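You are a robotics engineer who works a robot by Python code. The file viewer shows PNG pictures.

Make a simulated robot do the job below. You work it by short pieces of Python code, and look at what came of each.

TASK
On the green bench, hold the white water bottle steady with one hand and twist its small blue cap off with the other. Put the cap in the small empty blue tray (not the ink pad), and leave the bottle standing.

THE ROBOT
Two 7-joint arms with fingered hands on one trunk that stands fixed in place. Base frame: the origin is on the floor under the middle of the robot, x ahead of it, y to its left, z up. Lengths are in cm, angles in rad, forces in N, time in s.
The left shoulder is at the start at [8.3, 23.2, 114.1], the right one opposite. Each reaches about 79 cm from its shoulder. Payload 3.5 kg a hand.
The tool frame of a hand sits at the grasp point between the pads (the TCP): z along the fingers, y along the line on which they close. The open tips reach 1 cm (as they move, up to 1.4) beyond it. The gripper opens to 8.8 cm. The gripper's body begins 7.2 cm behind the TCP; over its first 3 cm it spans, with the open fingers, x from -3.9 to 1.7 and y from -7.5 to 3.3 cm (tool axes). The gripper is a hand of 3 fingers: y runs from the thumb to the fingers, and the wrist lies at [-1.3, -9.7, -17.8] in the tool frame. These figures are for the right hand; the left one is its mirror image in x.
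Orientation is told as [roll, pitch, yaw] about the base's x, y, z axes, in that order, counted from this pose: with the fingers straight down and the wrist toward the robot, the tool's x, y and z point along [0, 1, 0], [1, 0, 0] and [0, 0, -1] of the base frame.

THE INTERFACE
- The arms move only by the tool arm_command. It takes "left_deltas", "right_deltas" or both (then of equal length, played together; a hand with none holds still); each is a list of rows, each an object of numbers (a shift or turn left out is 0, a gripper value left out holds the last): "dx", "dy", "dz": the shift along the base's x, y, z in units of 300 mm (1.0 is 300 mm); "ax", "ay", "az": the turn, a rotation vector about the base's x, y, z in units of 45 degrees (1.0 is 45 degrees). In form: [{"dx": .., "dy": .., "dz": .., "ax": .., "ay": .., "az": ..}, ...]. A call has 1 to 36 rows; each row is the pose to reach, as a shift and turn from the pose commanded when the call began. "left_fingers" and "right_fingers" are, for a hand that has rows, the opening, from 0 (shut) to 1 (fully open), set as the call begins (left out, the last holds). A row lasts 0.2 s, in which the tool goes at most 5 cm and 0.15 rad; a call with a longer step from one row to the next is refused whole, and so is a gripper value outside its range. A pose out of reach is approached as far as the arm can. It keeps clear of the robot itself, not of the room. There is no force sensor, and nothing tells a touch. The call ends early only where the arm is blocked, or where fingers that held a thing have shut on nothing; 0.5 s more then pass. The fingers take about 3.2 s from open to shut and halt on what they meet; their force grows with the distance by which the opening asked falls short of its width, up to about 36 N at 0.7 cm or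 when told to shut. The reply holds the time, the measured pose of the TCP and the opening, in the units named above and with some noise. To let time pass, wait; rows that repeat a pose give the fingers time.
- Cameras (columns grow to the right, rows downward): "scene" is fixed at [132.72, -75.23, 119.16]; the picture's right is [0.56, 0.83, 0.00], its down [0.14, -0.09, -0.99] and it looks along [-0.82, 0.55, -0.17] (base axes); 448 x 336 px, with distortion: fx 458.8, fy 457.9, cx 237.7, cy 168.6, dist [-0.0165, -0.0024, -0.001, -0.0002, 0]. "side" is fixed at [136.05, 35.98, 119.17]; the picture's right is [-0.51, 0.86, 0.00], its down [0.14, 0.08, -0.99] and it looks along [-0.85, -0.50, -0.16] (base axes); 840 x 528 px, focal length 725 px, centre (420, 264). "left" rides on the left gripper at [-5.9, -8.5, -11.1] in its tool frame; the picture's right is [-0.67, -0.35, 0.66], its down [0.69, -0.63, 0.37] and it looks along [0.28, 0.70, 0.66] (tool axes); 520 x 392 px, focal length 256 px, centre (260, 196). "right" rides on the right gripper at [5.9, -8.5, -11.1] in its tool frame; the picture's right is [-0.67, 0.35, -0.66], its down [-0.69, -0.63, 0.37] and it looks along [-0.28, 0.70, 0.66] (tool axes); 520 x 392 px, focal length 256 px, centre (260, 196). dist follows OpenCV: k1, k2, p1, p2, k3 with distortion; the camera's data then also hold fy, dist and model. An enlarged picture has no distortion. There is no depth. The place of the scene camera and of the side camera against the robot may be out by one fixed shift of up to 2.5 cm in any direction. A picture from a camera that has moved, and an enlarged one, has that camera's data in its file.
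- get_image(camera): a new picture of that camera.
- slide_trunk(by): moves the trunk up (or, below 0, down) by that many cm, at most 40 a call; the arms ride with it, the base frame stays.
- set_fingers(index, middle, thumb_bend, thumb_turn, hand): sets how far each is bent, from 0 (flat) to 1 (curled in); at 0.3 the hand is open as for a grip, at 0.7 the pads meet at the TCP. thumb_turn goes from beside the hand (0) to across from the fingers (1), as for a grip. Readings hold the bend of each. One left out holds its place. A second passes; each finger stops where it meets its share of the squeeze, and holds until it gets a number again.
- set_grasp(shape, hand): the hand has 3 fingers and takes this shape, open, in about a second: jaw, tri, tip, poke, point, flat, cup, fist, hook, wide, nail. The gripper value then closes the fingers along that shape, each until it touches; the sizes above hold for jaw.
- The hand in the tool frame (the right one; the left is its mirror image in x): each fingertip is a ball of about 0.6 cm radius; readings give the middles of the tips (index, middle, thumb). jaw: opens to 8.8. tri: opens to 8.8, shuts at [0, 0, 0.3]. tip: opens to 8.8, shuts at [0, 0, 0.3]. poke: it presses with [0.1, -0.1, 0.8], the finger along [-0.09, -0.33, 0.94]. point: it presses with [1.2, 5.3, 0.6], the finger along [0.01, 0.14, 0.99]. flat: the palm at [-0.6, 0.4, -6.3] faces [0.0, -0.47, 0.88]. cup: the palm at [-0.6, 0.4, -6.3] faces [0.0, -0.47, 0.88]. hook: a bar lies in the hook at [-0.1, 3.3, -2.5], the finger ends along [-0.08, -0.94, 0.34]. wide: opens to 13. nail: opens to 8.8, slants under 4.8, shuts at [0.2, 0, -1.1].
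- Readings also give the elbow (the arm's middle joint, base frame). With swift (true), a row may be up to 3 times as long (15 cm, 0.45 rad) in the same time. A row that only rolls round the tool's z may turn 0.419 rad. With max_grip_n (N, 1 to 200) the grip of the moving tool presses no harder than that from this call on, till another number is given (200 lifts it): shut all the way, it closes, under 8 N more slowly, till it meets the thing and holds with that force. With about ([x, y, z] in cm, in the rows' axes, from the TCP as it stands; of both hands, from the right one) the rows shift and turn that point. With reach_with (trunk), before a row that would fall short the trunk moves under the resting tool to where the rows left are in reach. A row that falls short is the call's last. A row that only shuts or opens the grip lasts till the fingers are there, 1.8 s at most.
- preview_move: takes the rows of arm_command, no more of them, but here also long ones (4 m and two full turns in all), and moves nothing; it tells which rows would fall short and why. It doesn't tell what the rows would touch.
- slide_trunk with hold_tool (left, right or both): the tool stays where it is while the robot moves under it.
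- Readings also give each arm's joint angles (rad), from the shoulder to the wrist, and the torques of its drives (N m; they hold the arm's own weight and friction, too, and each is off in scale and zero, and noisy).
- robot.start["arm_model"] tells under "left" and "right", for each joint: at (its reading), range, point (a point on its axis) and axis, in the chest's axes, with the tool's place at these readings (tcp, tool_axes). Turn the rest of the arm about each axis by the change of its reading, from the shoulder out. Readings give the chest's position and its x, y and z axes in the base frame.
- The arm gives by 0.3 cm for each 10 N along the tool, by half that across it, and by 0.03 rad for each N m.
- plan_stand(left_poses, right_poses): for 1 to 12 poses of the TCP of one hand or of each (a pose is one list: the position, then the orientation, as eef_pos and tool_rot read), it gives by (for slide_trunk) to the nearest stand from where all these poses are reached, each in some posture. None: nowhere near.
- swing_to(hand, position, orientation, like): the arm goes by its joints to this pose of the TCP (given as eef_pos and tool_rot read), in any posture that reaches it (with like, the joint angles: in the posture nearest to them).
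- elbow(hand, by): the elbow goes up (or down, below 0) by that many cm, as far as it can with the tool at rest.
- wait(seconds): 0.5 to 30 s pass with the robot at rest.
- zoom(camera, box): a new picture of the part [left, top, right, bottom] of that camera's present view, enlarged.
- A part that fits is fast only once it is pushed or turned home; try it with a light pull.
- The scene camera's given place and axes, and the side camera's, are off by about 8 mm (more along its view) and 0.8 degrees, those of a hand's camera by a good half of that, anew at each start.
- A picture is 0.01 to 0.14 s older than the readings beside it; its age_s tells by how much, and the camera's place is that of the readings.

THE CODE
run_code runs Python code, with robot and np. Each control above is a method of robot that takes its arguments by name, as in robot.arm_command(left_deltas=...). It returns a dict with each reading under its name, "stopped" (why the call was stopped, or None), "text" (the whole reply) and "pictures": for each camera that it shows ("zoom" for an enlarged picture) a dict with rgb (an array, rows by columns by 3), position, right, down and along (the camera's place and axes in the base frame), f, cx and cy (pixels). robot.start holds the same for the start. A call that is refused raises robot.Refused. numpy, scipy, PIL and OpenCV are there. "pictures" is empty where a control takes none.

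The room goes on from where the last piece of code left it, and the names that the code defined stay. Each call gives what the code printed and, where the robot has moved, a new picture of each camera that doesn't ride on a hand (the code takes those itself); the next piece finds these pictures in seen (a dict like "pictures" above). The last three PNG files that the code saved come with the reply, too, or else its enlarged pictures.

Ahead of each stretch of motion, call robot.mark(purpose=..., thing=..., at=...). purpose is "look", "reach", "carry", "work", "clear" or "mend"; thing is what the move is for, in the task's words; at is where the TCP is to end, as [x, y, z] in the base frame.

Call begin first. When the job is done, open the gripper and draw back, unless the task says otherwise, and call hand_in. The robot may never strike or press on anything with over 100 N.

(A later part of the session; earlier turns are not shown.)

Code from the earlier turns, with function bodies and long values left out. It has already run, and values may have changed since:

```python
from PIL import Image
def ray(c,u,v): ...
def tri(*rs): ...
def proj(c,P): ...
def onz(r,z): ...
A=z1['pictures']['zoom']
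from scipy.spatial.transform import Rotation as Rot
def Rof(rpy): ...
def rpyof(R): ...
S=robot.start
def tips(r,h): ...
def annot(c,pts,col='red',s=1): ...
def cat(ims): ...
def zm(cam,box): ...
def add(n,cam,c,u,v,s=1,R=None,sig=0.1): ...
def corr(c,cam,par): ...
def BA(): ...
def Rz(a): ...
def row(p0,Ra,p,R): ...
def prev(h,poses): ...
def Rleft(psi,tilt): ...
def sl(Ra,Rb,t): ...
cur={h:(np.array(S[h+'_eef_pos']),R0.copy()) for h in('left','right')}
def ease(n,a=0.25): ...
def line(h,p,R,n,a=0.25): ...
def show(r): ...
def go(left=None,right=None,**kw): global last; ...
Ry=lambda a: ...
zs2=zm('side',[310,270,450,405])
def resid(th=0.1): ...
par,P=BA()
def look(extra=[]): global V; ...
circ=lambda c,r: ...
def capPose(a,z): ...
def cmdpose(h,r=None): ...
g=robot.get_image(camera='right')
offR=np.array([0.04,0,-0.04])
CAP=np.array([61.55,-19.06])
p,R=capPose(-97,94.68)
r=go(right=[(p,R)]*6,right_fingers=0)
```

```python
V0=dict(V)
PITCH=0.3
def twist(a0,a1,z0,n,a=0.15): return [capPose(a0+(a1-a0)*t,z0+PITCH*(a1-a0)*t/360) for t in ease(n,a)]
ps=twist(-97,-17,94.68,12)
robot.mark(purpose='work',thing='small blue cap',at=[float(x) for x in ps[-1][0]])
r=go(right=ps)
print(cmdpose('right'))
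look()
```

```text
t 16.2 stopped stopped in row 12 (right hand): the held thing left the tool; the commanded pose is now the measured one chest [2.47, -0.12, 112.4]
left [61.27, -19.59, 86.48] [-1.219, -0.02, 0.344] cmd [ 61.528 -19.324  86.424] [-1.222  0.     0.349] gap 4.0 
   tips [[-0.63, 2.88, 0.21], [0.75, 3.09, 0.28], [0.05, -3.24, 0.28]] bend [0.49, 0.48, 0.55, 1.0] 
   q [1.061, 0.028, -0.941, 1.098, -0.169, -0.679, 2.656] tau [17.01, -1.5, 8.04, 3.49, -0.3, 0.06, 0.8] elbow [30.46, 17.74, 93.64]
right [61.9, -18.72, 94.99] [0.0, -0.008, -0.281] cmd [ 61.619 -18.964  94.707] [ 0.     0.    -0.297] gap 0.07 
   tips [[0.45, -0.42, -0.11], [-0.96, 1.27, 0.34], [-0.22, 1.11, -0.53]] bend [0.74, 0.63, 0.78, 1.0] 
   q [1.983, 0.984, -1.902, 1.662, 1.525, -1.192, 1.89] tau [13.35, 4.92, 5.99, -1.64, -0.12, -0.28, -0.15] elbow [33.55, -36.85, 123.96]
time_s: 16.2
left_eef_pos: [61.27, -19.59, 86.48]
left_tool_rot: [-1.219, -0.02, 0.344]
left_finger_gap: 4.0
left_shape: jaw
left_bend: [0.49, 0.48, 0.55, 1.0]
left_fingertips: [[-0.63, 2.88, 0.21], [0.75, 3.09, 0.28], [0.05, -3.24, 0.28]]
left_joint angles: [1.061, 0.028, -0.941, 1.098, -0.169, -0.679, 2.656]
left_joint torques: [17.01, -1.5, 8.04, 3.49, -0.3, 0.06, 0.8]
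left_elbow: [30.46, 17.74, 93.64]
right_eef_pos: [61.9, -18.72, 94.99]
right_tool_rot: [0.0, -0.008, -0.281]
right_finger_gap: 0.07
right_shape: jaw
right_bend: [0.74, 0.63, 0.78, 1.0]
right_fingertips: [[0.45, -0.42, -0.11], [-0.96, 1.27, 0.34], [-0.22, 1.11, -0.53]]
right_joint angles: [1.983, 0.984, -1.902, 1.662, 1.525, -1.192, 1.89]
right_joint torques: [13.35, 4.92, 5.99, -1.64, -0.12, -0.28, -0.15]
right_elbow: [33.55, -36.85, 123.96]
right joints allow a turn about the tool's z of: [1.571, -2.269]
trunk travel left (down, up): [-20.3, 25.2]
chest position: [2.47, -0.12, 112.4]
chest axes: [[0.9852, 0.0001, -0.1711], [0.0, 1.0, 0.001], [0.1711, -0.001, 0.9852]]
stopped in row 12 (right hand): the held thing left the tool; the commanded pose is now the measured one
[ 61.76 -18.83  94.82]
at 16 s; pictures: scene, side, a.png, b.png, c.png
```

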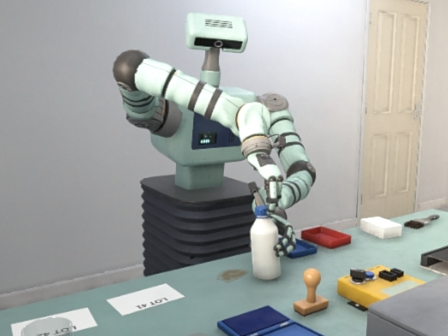

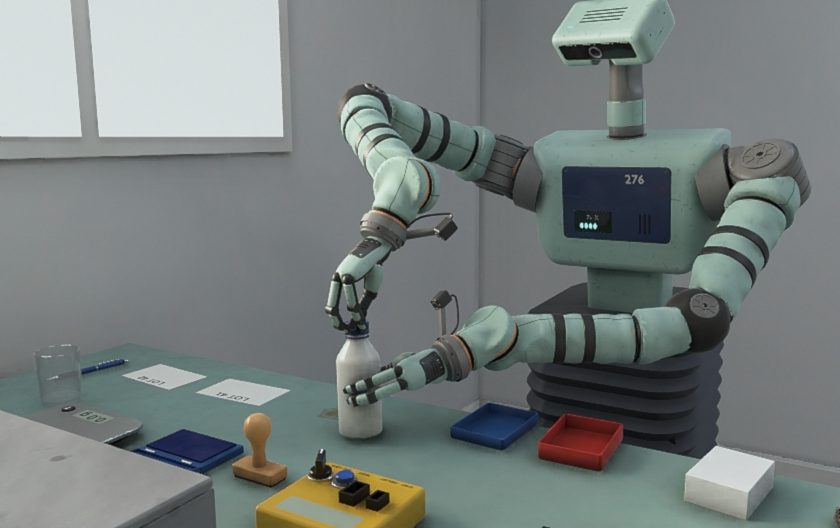

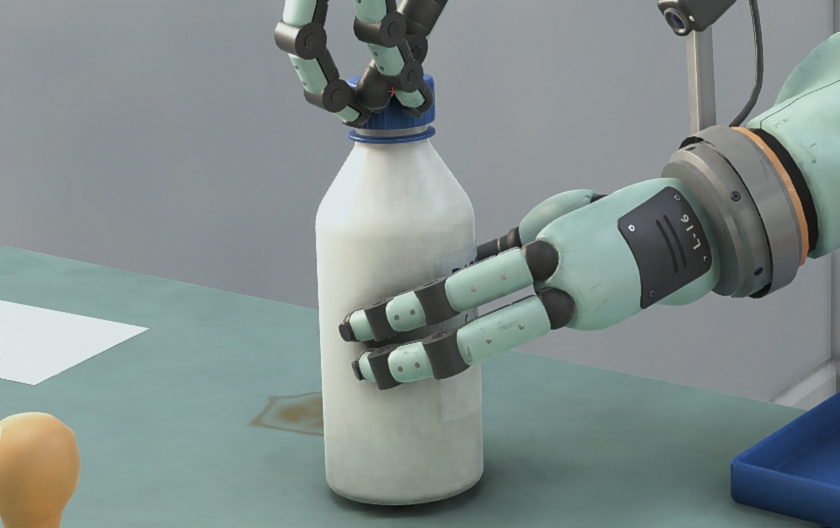

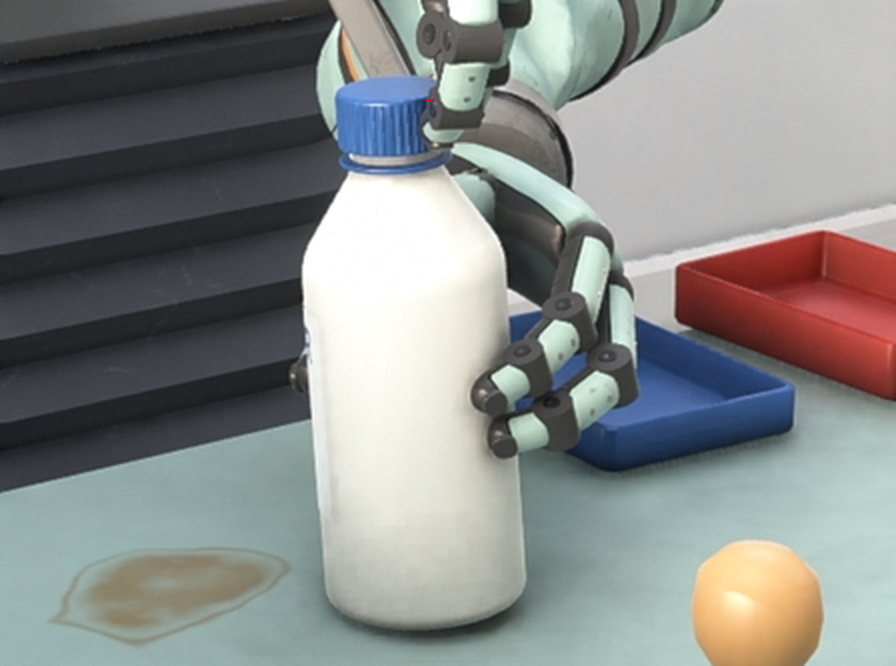

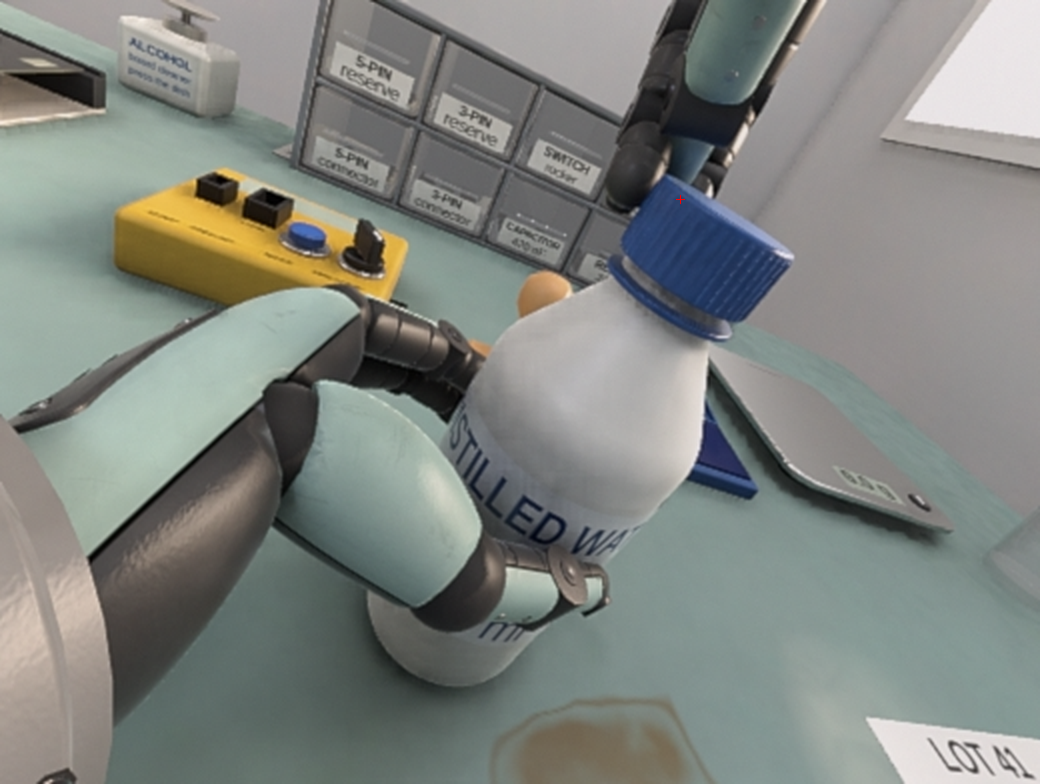

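```python
V1=dict(V); r_slip=last
zl4=corr(zm('left',[280,70,420,190]),'left',par)
zr4=corr(zm('right',[190,170,350,300]),'right',par)
zc4=corr(zm('scene',[235,195,295,235]),'scene',par)
zs4=corr(zm('side',[320,305,400,355]),'side',par)
annot(zl4,[],s=2).save('a.png');annot(zr4,list(tips(last,'right')),s=2).save('b.png');cat([annot(zc4,[],s=2),annot(zs4,[])]).save('c.png')
```

```text
at 16 s; pictures: a.png, b.png, c.png
```

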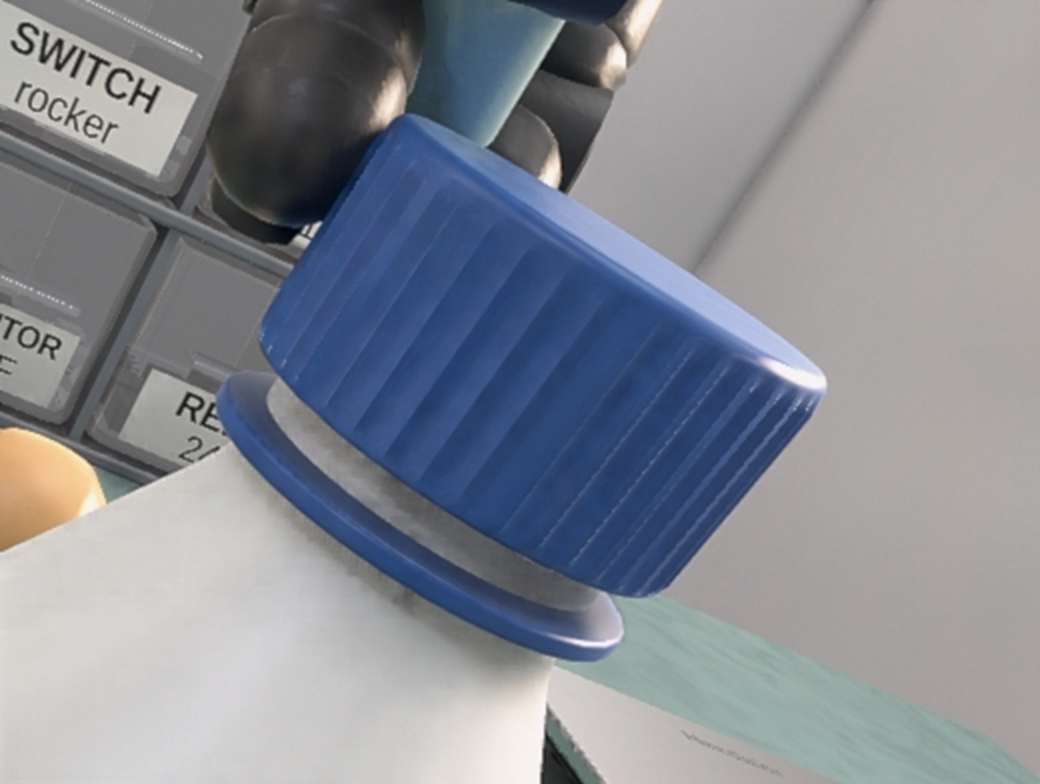

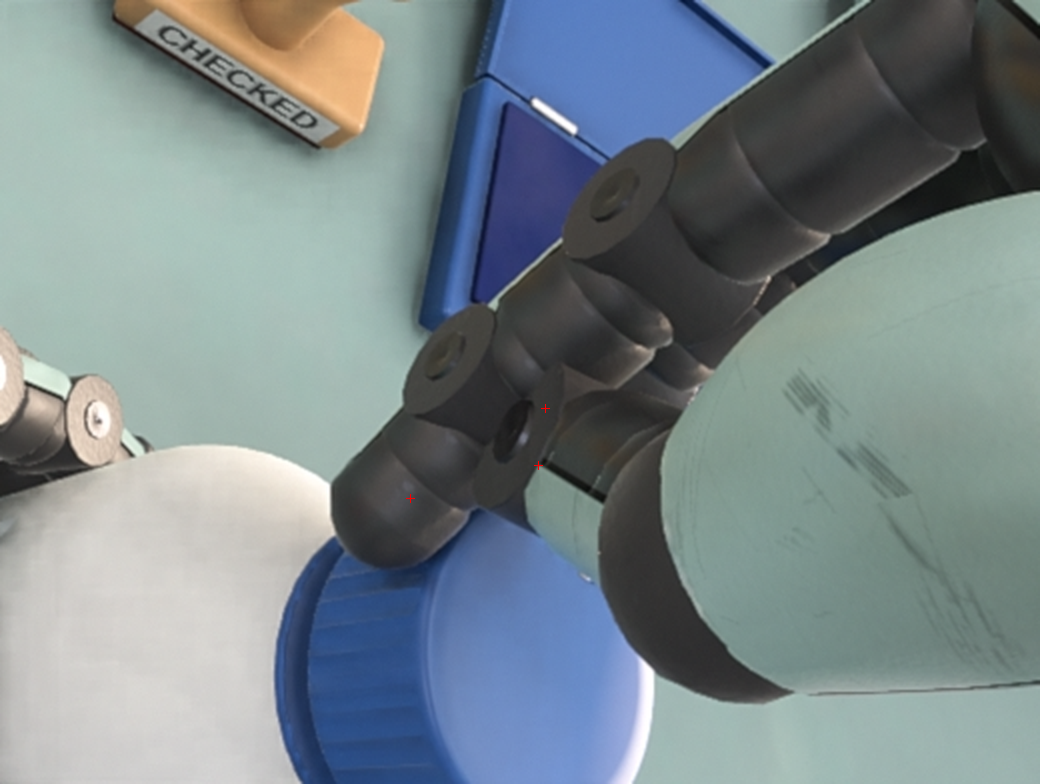

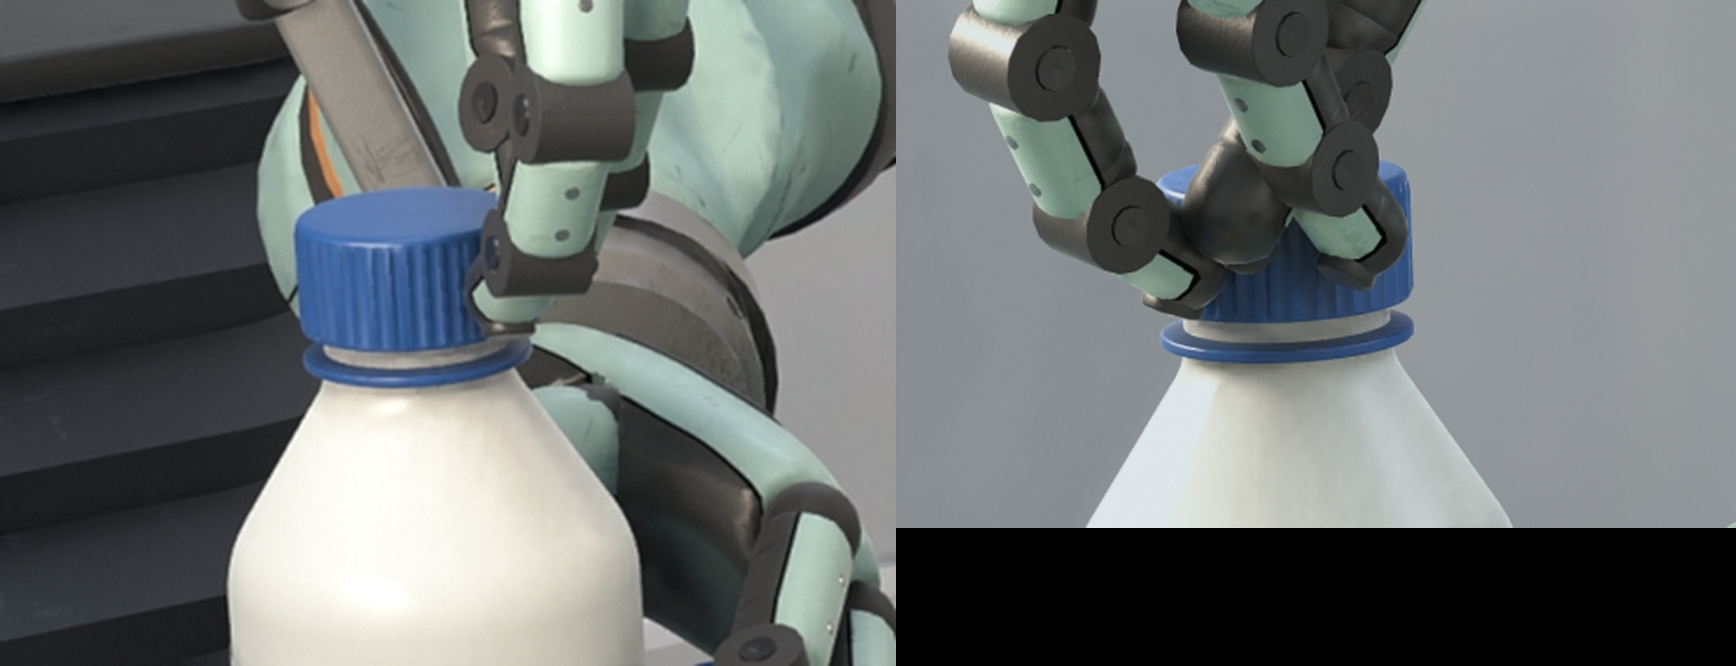

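```python
import cv2
def neck(c,ctr,w=2.2,h=2.2,ppc=160):
    u,v=proj(c,ctr);d=(np.array(ctr)-c['position'])@c['along'];k=c['f']/d/ppc
    M=np.array([[k,0,u-k*w*ppc],[0,k,v-k*h*ppc]])
    return cv2.warpAffine(c['rgb'],M,(int(2*w*ppc),int(2*h*ppc)),flags=cv2.INTER_CUBIC|cv2.WARP_INVERSE_MAP)
ringnow=tri(ray(zs4,1287-896,334),ray(zc4,418/2,356/2));print(ringnow)
ims=[neck(corr(A,'side',par),[61.5,-19.355,93.1]),neck(corr(zs2,'side',par),[61.5,-19.355,93.1]),neck(V0['side'],[61.55,-19.0,93.1]),neck(V1['side'],ringnow[0]),neck(zs4,ringnow[0])]
for im in ims:
    f=im[:,322:382].astype(float).mean(1)[:,0]
    g=np.gradient(cv2.GaussianBlur(f[:,None],(1,0),0,sigmaY=2).ravel()) if False else np.gradient(f)
    th=(f[340:360].mean()+f[470:490].mean())*0.33
    cr=[i+(th-f[i])/(f[i+1]-f[i]) for i in range(280,480) if (f[i]-th)*(f[i+1]-th)<0]
    from scipy.signal import find_peaks
    pk=find_peaks(abs(g[280:480]),height=2,distance=10)[0]+280
    print(np.array(cr),pk,np.diff(pk)/160)
cat([Image.fromarray(i[100:520,172:532]) for i in ims]).save('a.png')
```

```text
(array([ 60.769, -19.935,  93.288]), [0.022380469074340787, 0.022380469074326167])
[342.82  376.615 421.696] [341 379 398 420] [0.237 0.119 0.138]
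[342.176 376.944 421.695] [340 378 400 421] [0.237 0.138 0.131]
[336.653 369.85  416.002] [335 373 393 417] [0.237 0.125 0.15 ]
[334.554 369.512 412.746] [330 372 390 412] [0.263 0.113 0.138]
[333.775 371.581 415.11 ] [332 373 415] [0.256 0.263]
at 16 s; pictures: a.png
```

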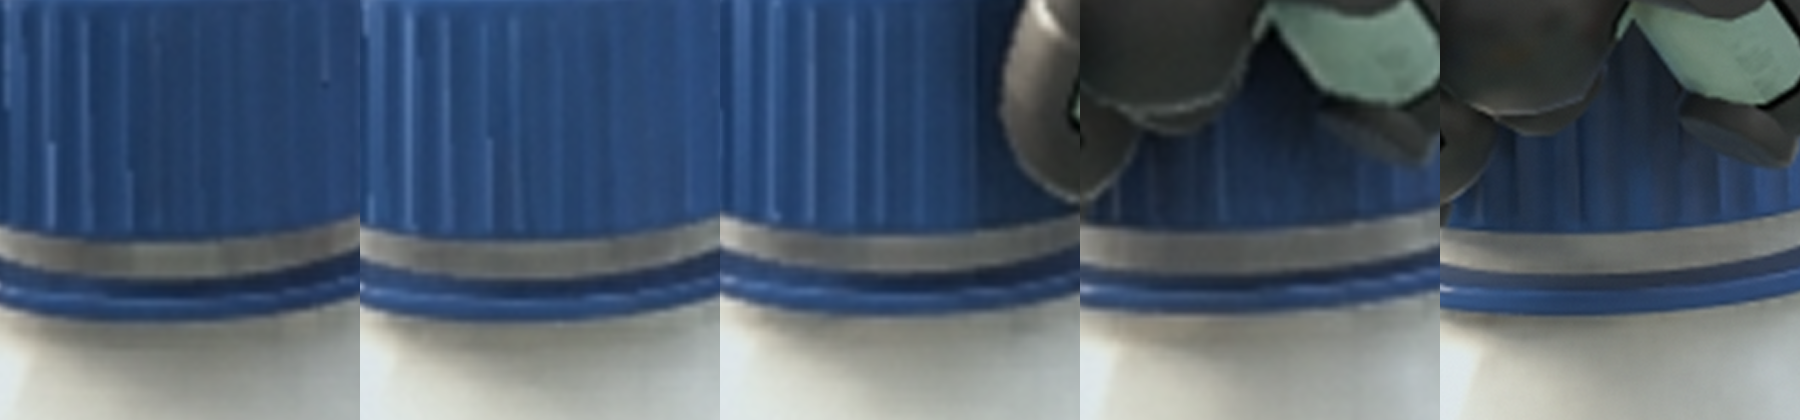

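```python
cur['right']=(np.array(last['right_eef_pos']),Rof(last['right_tool_rot']))
cur['right']=(cmdpose('right'),cur['right'][1]);print(cur['right'][0])
p0,Ra=cur['right']
pe=np.r_[CAP,97.0]
ps=[(p0+[0.2,0.25,0.5],Ra),(p0+[0.35,0.45,1.3],Ra),(p0+[0.3,0.4,2.0],Ra)]
ps+=[(ps[2][0]+(pe-ps[2][0])*t,sl(Ra,Ry(-88),t)) for t in ease(11,0.2)]
robot.mark(purpose='mend',thing='small blue cap',at=[float(x) for x in pe])
r=go(right=ps,right_fingers=0.6)
print(cmdpose('right'),cmdpose('left'))
look()
```

```text
[ 61.754 -18.839  94.815]
t 19.5 stopped None chest [2.44, -0.09, 112.41]
left [61.39, -19.64, 86.65] [-1.219, -0.009, 0.344] cmd [ 61.528 -19.324  86.424] [-1.222  0.     0.349] gap 3.99 
   tips [[-0.47, 2.95, 0.33], [0.97, 3.18, 0.27], [0.13, -3.11, 0.19]] bend [0.48, 0.47, 0.55, 1.0] 
   q [1.063, 0.03, -0.941, 1.1, -0.152, -0.682, 2.653] tau [14.62, -1.82, 5.69, 3.85, -0.38, 0.16, 0.2] elbow [30.5, 17.64, 93.75]
right [61.6, -19.11, 97.04] [0.004, 0.004, -1.543] cmd [ 61.55 -19.06  97.  ] [ 0.     0.    -1.536] gap 5.34 
   tips [[0.48, 3.22, 0.41], [-0.89, 3.23, 0.35], [-0.04, -3.36, 0.37]] bend [0.46, 0.46, 0.46, 0.99] 
   q [2.108, 0.552, -2.155, 1.089, 2.468, -1.899, 2.904] tau [16.52, 5.94, 4.52, -3.76, -0.56, -0.24, -0.09] elbow [36.27, -23.94, 124.73]
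[ 61.581 -19.039  97.09 ] [ 61.381 -19.473  86.574]
at 20 s; pictures: scene, side, a.png, b.png, c.png
```

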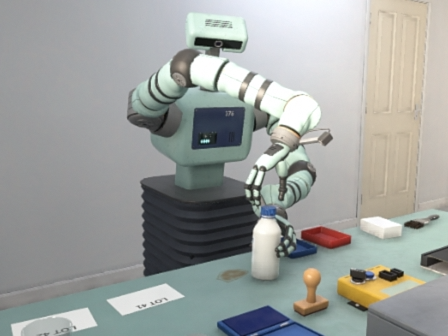

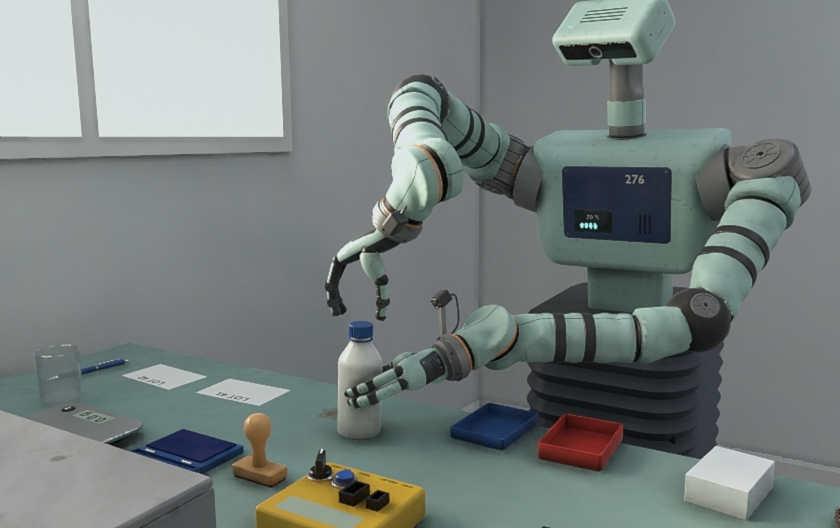

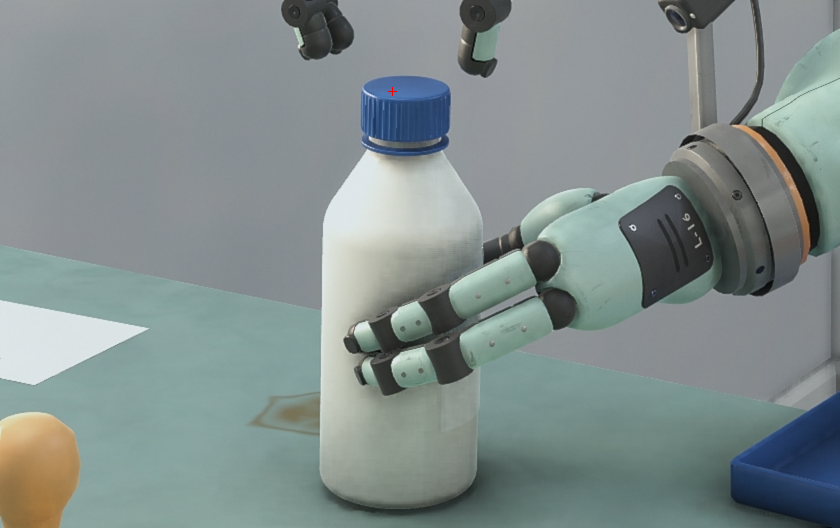

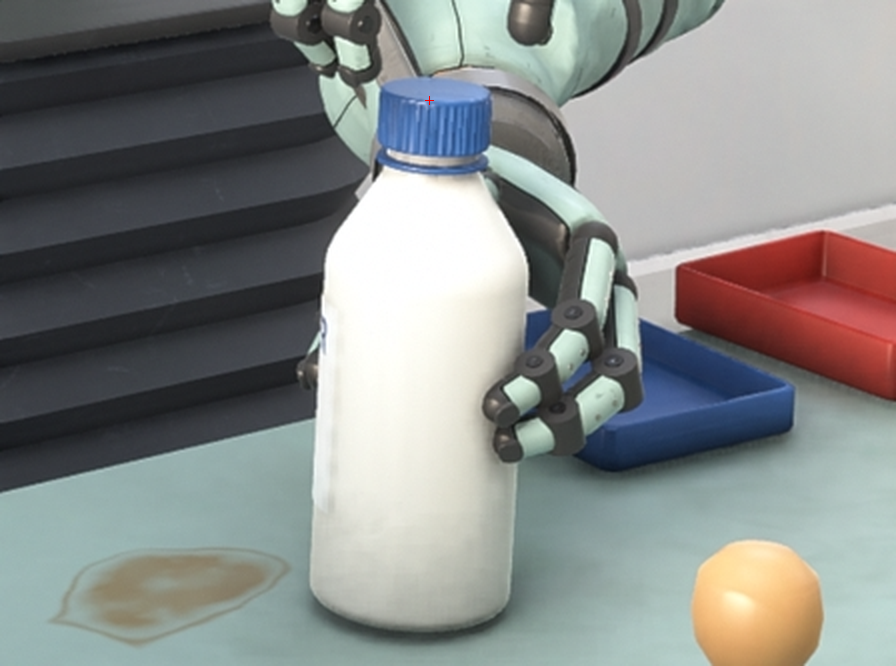

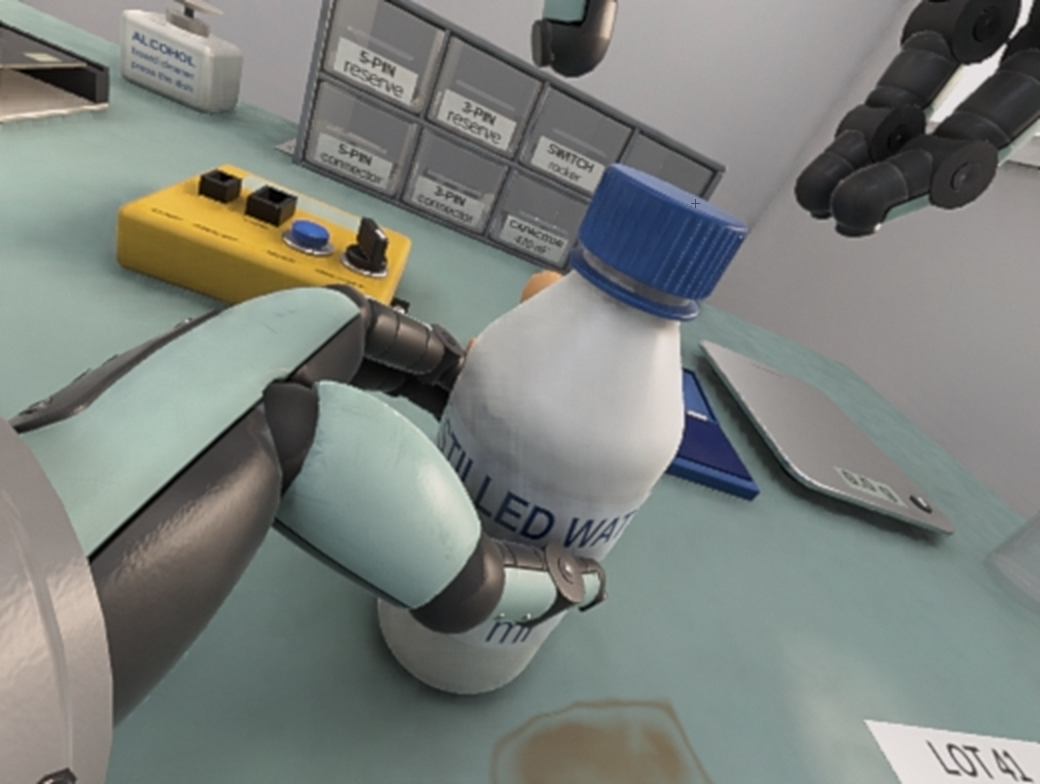

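```python
def bottle_fit(x0,views,plot=False):
    pass
ct=tri(ray(V['side'],406.5,87),ray(V['scene'],436/2,93/2));print('cap',ct)
print('ring',tri(ray(V['side'],405.5,142.5),ray(V['scene'],432.5/2,161/2)))
print('base',tri(ray(V['side'],398,481),ray(V['scene'],411/2,592/2)))
zz=corr(zm('side',[320,305,400,355]),'side',par)
im=neck(zz,ct[0]-[0,0,2.0]);f=im[:,322:382].astype(float).mean(1)[:,0];g=np.gradient(f)
print(find_peaks(abs(g[280:480]),height=2,distance=10)[0]+280)
zb=corr(zm('side',[320,400,400,450]),'side',par);zb2=corr(zm('scene',[240,255,295,290]),'scene',par)
annot(zz,[]).save('a.png');cat([annot(zb,[]),annot(zb2,[],s=2)]).save('b.png')
zr5=corr(zm('right',[180,190,310,310]),'right',par);annot(zr5,circ(ct[0],1.6),s=2).save('c.png')
```

```text
cap (array([ 61.241, -18.922,  95.218]), [0.027206775396809654, 0.02720677539680224])
ring (array([ 61.237, -18.999,  93.191]), [0.019084934829148033, 0.019084934829118723])
base (array([ 61.26 , -19.542,  80.275]), [0.12474146779155641, 0.12474146779155505])
[356 390 410 435]
Traceback (most recent call last):
  File "code23", line 12, in <module>
    zr5=corr(zm('right',[180,190,310,310]),'right',par);annot(zr5,circ(ct[0],1.6),s=2).save('c.png')
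                                                                  ~~~~^^^^^^^^^^^
  File "code15", line 5, in <lambda>
    circ=lambda c,r:[np.array(c)+[r*np.cos(t),r*np.sin(t),0] for t in th]
                                                                      ^^
TypeError: 'numpy.float64' object is not iterable
at 20 s; pictures: a.png, b.png
```

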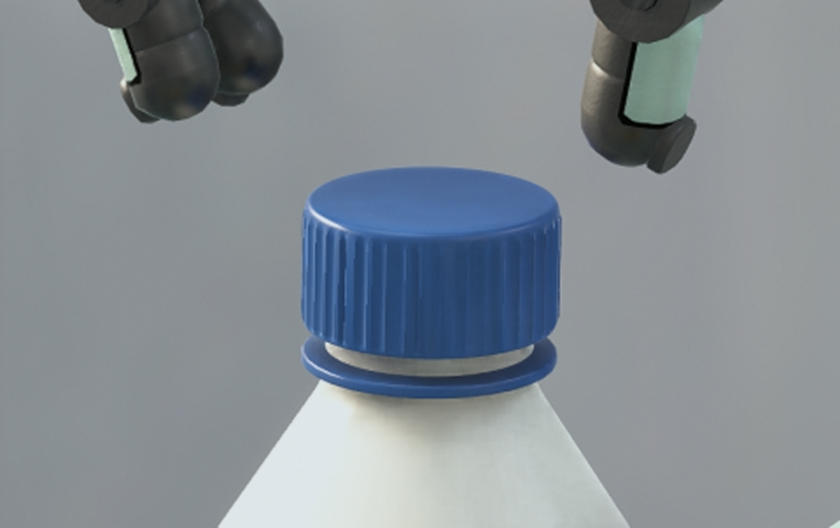

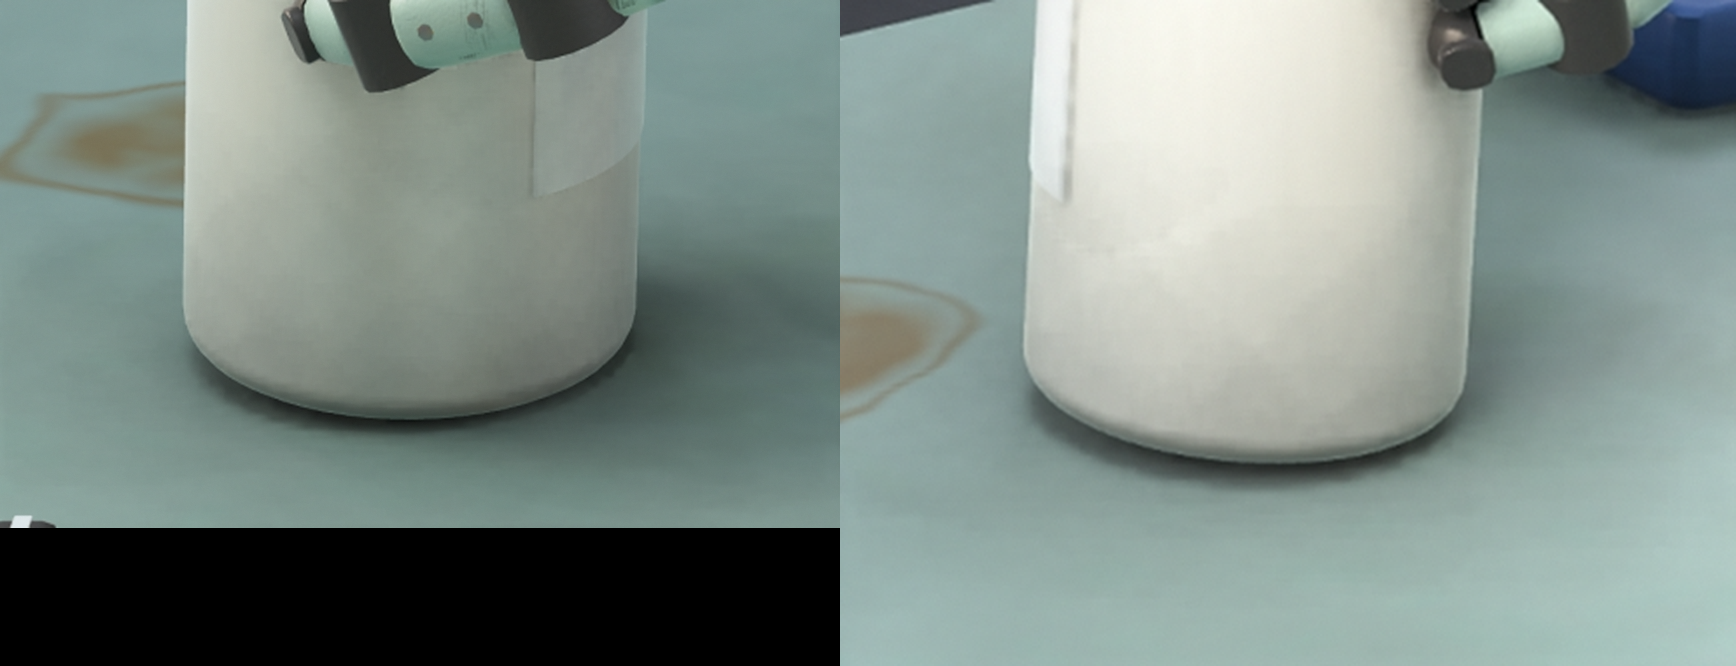

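```python
def circ(c,r): return [np.array(c)+[r*np.cos(t),r*np.sin(t),0] for t in np.linspace(0,2*np.pi,13)]
cur['left']=(cur['left'][0],Rof(last['left_tool_rot'])); cur['left']=(cmdpose('left'),cur['left'][1])
cur['right']=(cmdpose('right'),cur['right'][1])
p0,Ra=cur['left']; p=p0+[0,-0.22,-0.5]; R=Rot.from_rotvec([0.035,0,0]).as_matrix()@Ra
print(prev('left',[(p,R)])['text'])
robot.mark(purpose='mend',thing='white water bottle',at=[float(x) for x in p])
r=go(left=line('left',p,R,3,0.4))
look()
```

```text
every row is in reach
left fingertips at the last pose, as now bent (base frame): [[64.3, -19.1, 86.4], [64.4, -18.5, 85.2], [58.5, -20.9, 85.8]]
t 20.4 stopped None chest [2.41, -0.02, 112.51]
left [61.44, -19.69, 86.38] [-1.193, -0.027, 0.344] cmd [ 61.378 -19.689  86.065] [-1.186 -0.021  0.344] gap 3.98 
   tips [[-0.71, 2.98, 0.32], [0.73, 3.16, 0.34], [0.07, -2.98, 0.18]] bend [0.48, 0.47, 0.55, 1.0] 
   q [1.075, 0.023, -0.948, 1.082, -0.138, -0.693, 2.634] tau [9.57, -3.45, 0.93, 1.37, 0.26, 0.1, -0.19] elbow [31.06, 17.09, 94.14]
right [61.47, -18.87, 97.09] [0.004, 0.004, -1.541] cmd [ 61.581 -19.039  97.09 ] [ 0.     0.    -1.536] gap 5.34 
   tips [[0.48, 3.22, 0.41], [-0.89, 3.23, 0.35], [-0.04, -3.36, 0.37]] bend [0.46, 0.46, 0.46, 0.99] 
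   q [2.108, 0.55, -2.154, 1.089, 2.466, -1.899, 2.904] tau [16.7, 5.5, 4.32, -3.66, -0.45, -0.22, -0.05] elbow [36.61, -23.94, 124.79]
at 20 s; pictures: scene, side, a.png, b.png, c.png
```

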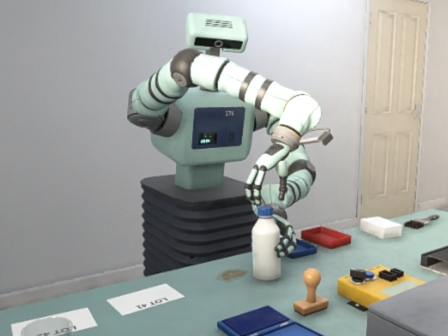

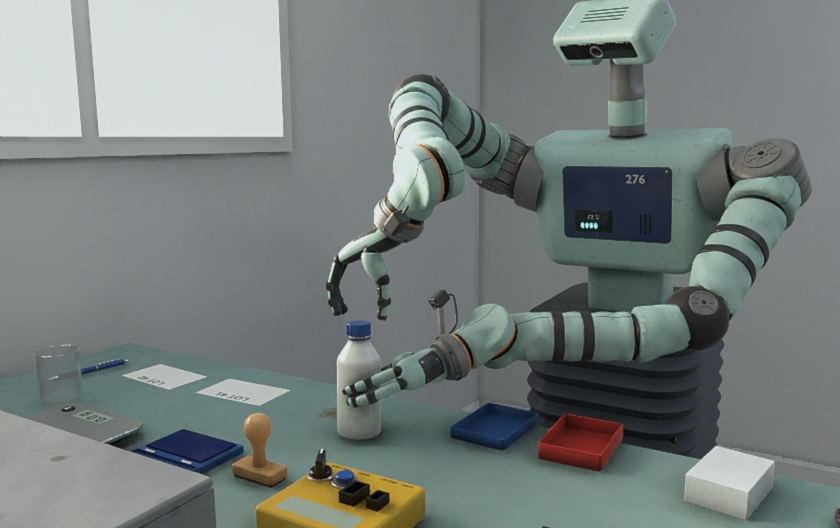

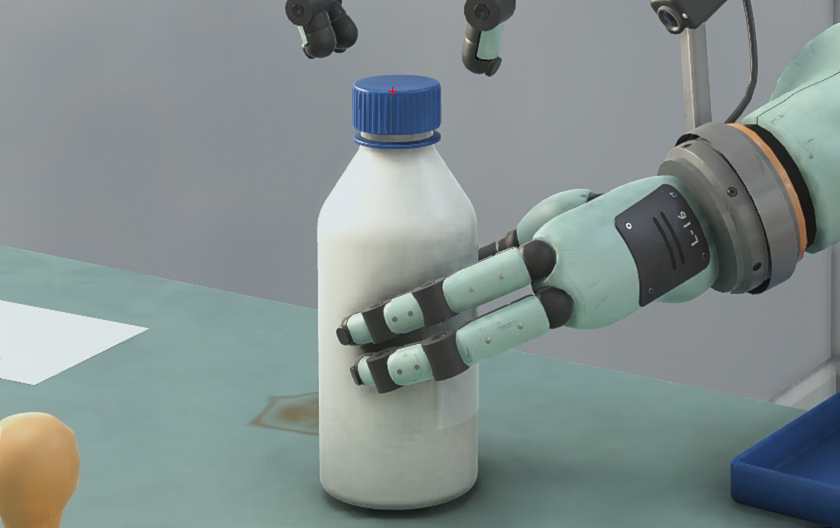

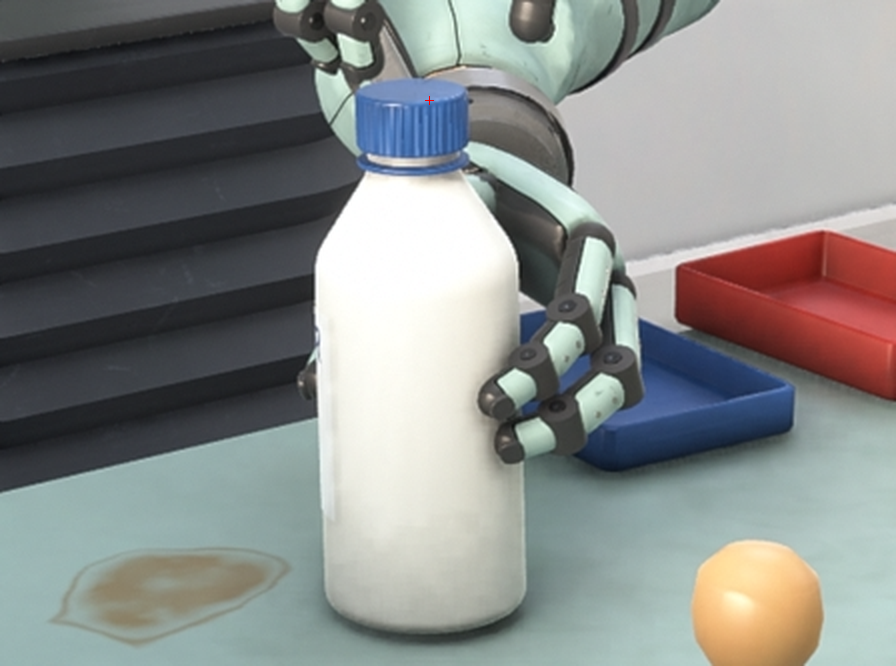

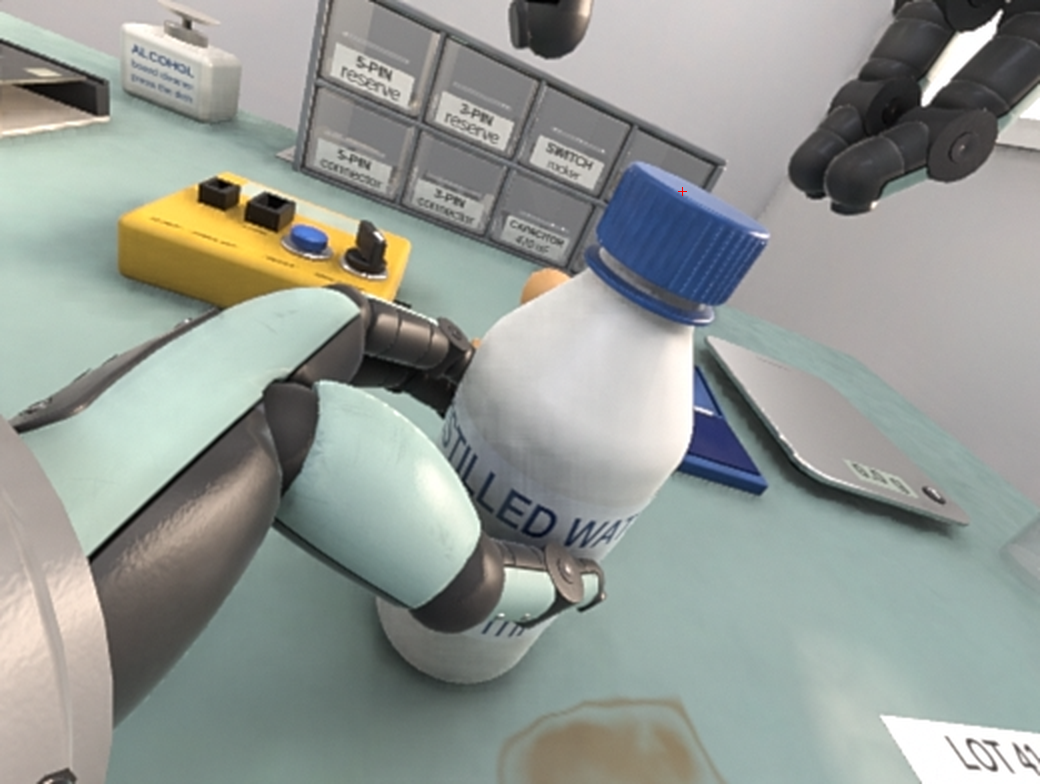

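```python
ct=tri(ray(V['side'],397,85),ray(V['scene'],412/2,95/2))[0];print('cap',ct)
sh=tri(ray(V['side'],397.5,228),ray(V['scene'],417/2,268/2));print('shoulder',sh)
bs=tri(ray(V['side'],398.5,482),ray(V['scene'],425.5/2,595/2));print('base',bs)
AM=S['arm_model']
def fk(h,q,r):
    m=AM[h];pts=np.array(m['point'],float);ax=np.array(m['axis'],float)
    R=np.eye(3);t=np.zeros(3);PP=[];AA=[]
    for i in range(7):
        p=R@pts[i]+t;a=R@ax[i];PP.append(p);AA.append(a)
        Q=Rot.from_rotvec(a*(q[i]-m['at'][i])).as_matrix();R=Q@R;t=Q@(t-p)+p
    C=np.array(r['chest axes']).T;c=np.array(r['chest position'])
    return np.array(PP)@C.T+c,np.array(AA)@C.T,C@(R@np.array(m['tcp'])+t)+c
def wrench(h,r,tau0):
    PP,AA,tcp=fk(h,r[h+'_joint angles'],r)
    J=np.c_[np.cross(AA,tcp-PP)/100,AA];s=np.array([.6,.6,.4,.25,.07,.05,.05])
    d=-(np.array(r[h+'_joint torques'])-tau0)
    Aa=np.r_[J/s[:,None],np.diag([1/20]*3+[1/1.]*3)]
    return np.linalg.lstsq(Aa,np.r_[d/s,np.zeros(6)],rcond=None)[0],np.sqrt(np.diag(np.linalg.inv(Aa.T@Aa)))
t0=np.array([15.2,-2.6,5.6,3.9,-.35,.24,.23])
print(wrench('left',last,t0));print(wrench('left',r_slip,t0))
```

```text
cap [ 60.944 -19.546  95.165]
shoulder (array([ 61.181, -19.434,  89.995]), [0.11334835333022816, 0.11334835333019118])
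base (array([ 61.601, -19.303,  80.328]), [0.04655154754209259, 0.04655154754208511])
(array([ 3.22 ,  3.021, 12.548,  0.348,  0.749, -0.236]), array([2.072, 2.373, 1.091, 0.165, 0.216, 0.223]))
(array([-6.486,  1.686, -2.158,  0.239, -0.364, -0.237]), array([2.048, 2.342, 1.083, 0.167, 0.217, 0.222]))
at 20 s; pictures: none, as the robot has not moved
```

```python
p0,Ra=cur['left']; u=np.array([0.94,0.34,0]); p=p0+0.12*u+[0,0,0.12]; R=Rot.from_rotvec(0.035*np.array([-0.34,0.94,0])).as_matrix()@Ra
CAP=np.array([61.5,-19.35]); offR=np.zeros(3); XO=0.0
def capPose(a,z,xo=None):
    R=Ry(a); return (np.r_[CAP,z]+offR+R@np.array([XO if xo is None else xo,0,0]),R)
cur['right']=(cmdpose('right'),cur['right'][1]);print(cur['right'][0])
pr,Rr=capPose(-88,94.62)
robot.mark(purpose='mend',thing='small blue cap',at=[float(x) for x in pr])
r=go(left=line('left',p,R,4,0.4),right=line('right',pr,Rr,4,0.4))
print(wrench('left',last,t0)); tr0=np.array(r['right_joint torques'])
look()
```

```text
[ 61.581 -19.039  97.09 ]
t 21.7 stopped None chest [2.46, -0.06, 112.5]
left [61.47, -19.71, 86.36] [-1.187, 0.006, 0.343] cmd [ 61.49  -19.648  86.185] [-1.186  0.014  0.344] gap 4.04 
   tips [[-0.55, 3.02, 0.27], [0.96, 3.28, 0.28], [0.01, -3.08, 0.16]] bend [0.48, 0.47, 0.55, 1.0] 
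   q [1.084, 0.028, -0.946, 1.089, -0.077, -0.707, 2.611] tau [12.25, -3.58, 3.66, 2.6, 0.08, 0.16, 0.17] elbow [31.09, 17.07, 94.38]
right [61.41, -19.3, 94.66] [0.003, 0.004, -1.543] cmd [ 61.5  -19.35  94.62] [ 0.     0.    -1.536] gap 5.34 
   tips [[0.48, 3.22, 0.41], [-0.89, 3.23, 0.35], [-0.04, -3.36, 0.37]] bend [0.46, 0.46, 0.46, 0.99] 
   q [2.068, 0.545, -2.157, 1.103, 2.423, -1.85, 2.911] tau [17.47, 5.36, 4.44, -3.53, -0.43, -0.24, -0.06] elbow [36.78, -24.26, 123.27]
(array([ 0.609,  2.927,  6.391,  0.21 ,  0.251, -0.302]), array([2.057, 2.362, 1.075, 0.165, 0.214, 0.222]))
at 22 s; pictures: scene, side, a.png, b.png, c.png
```

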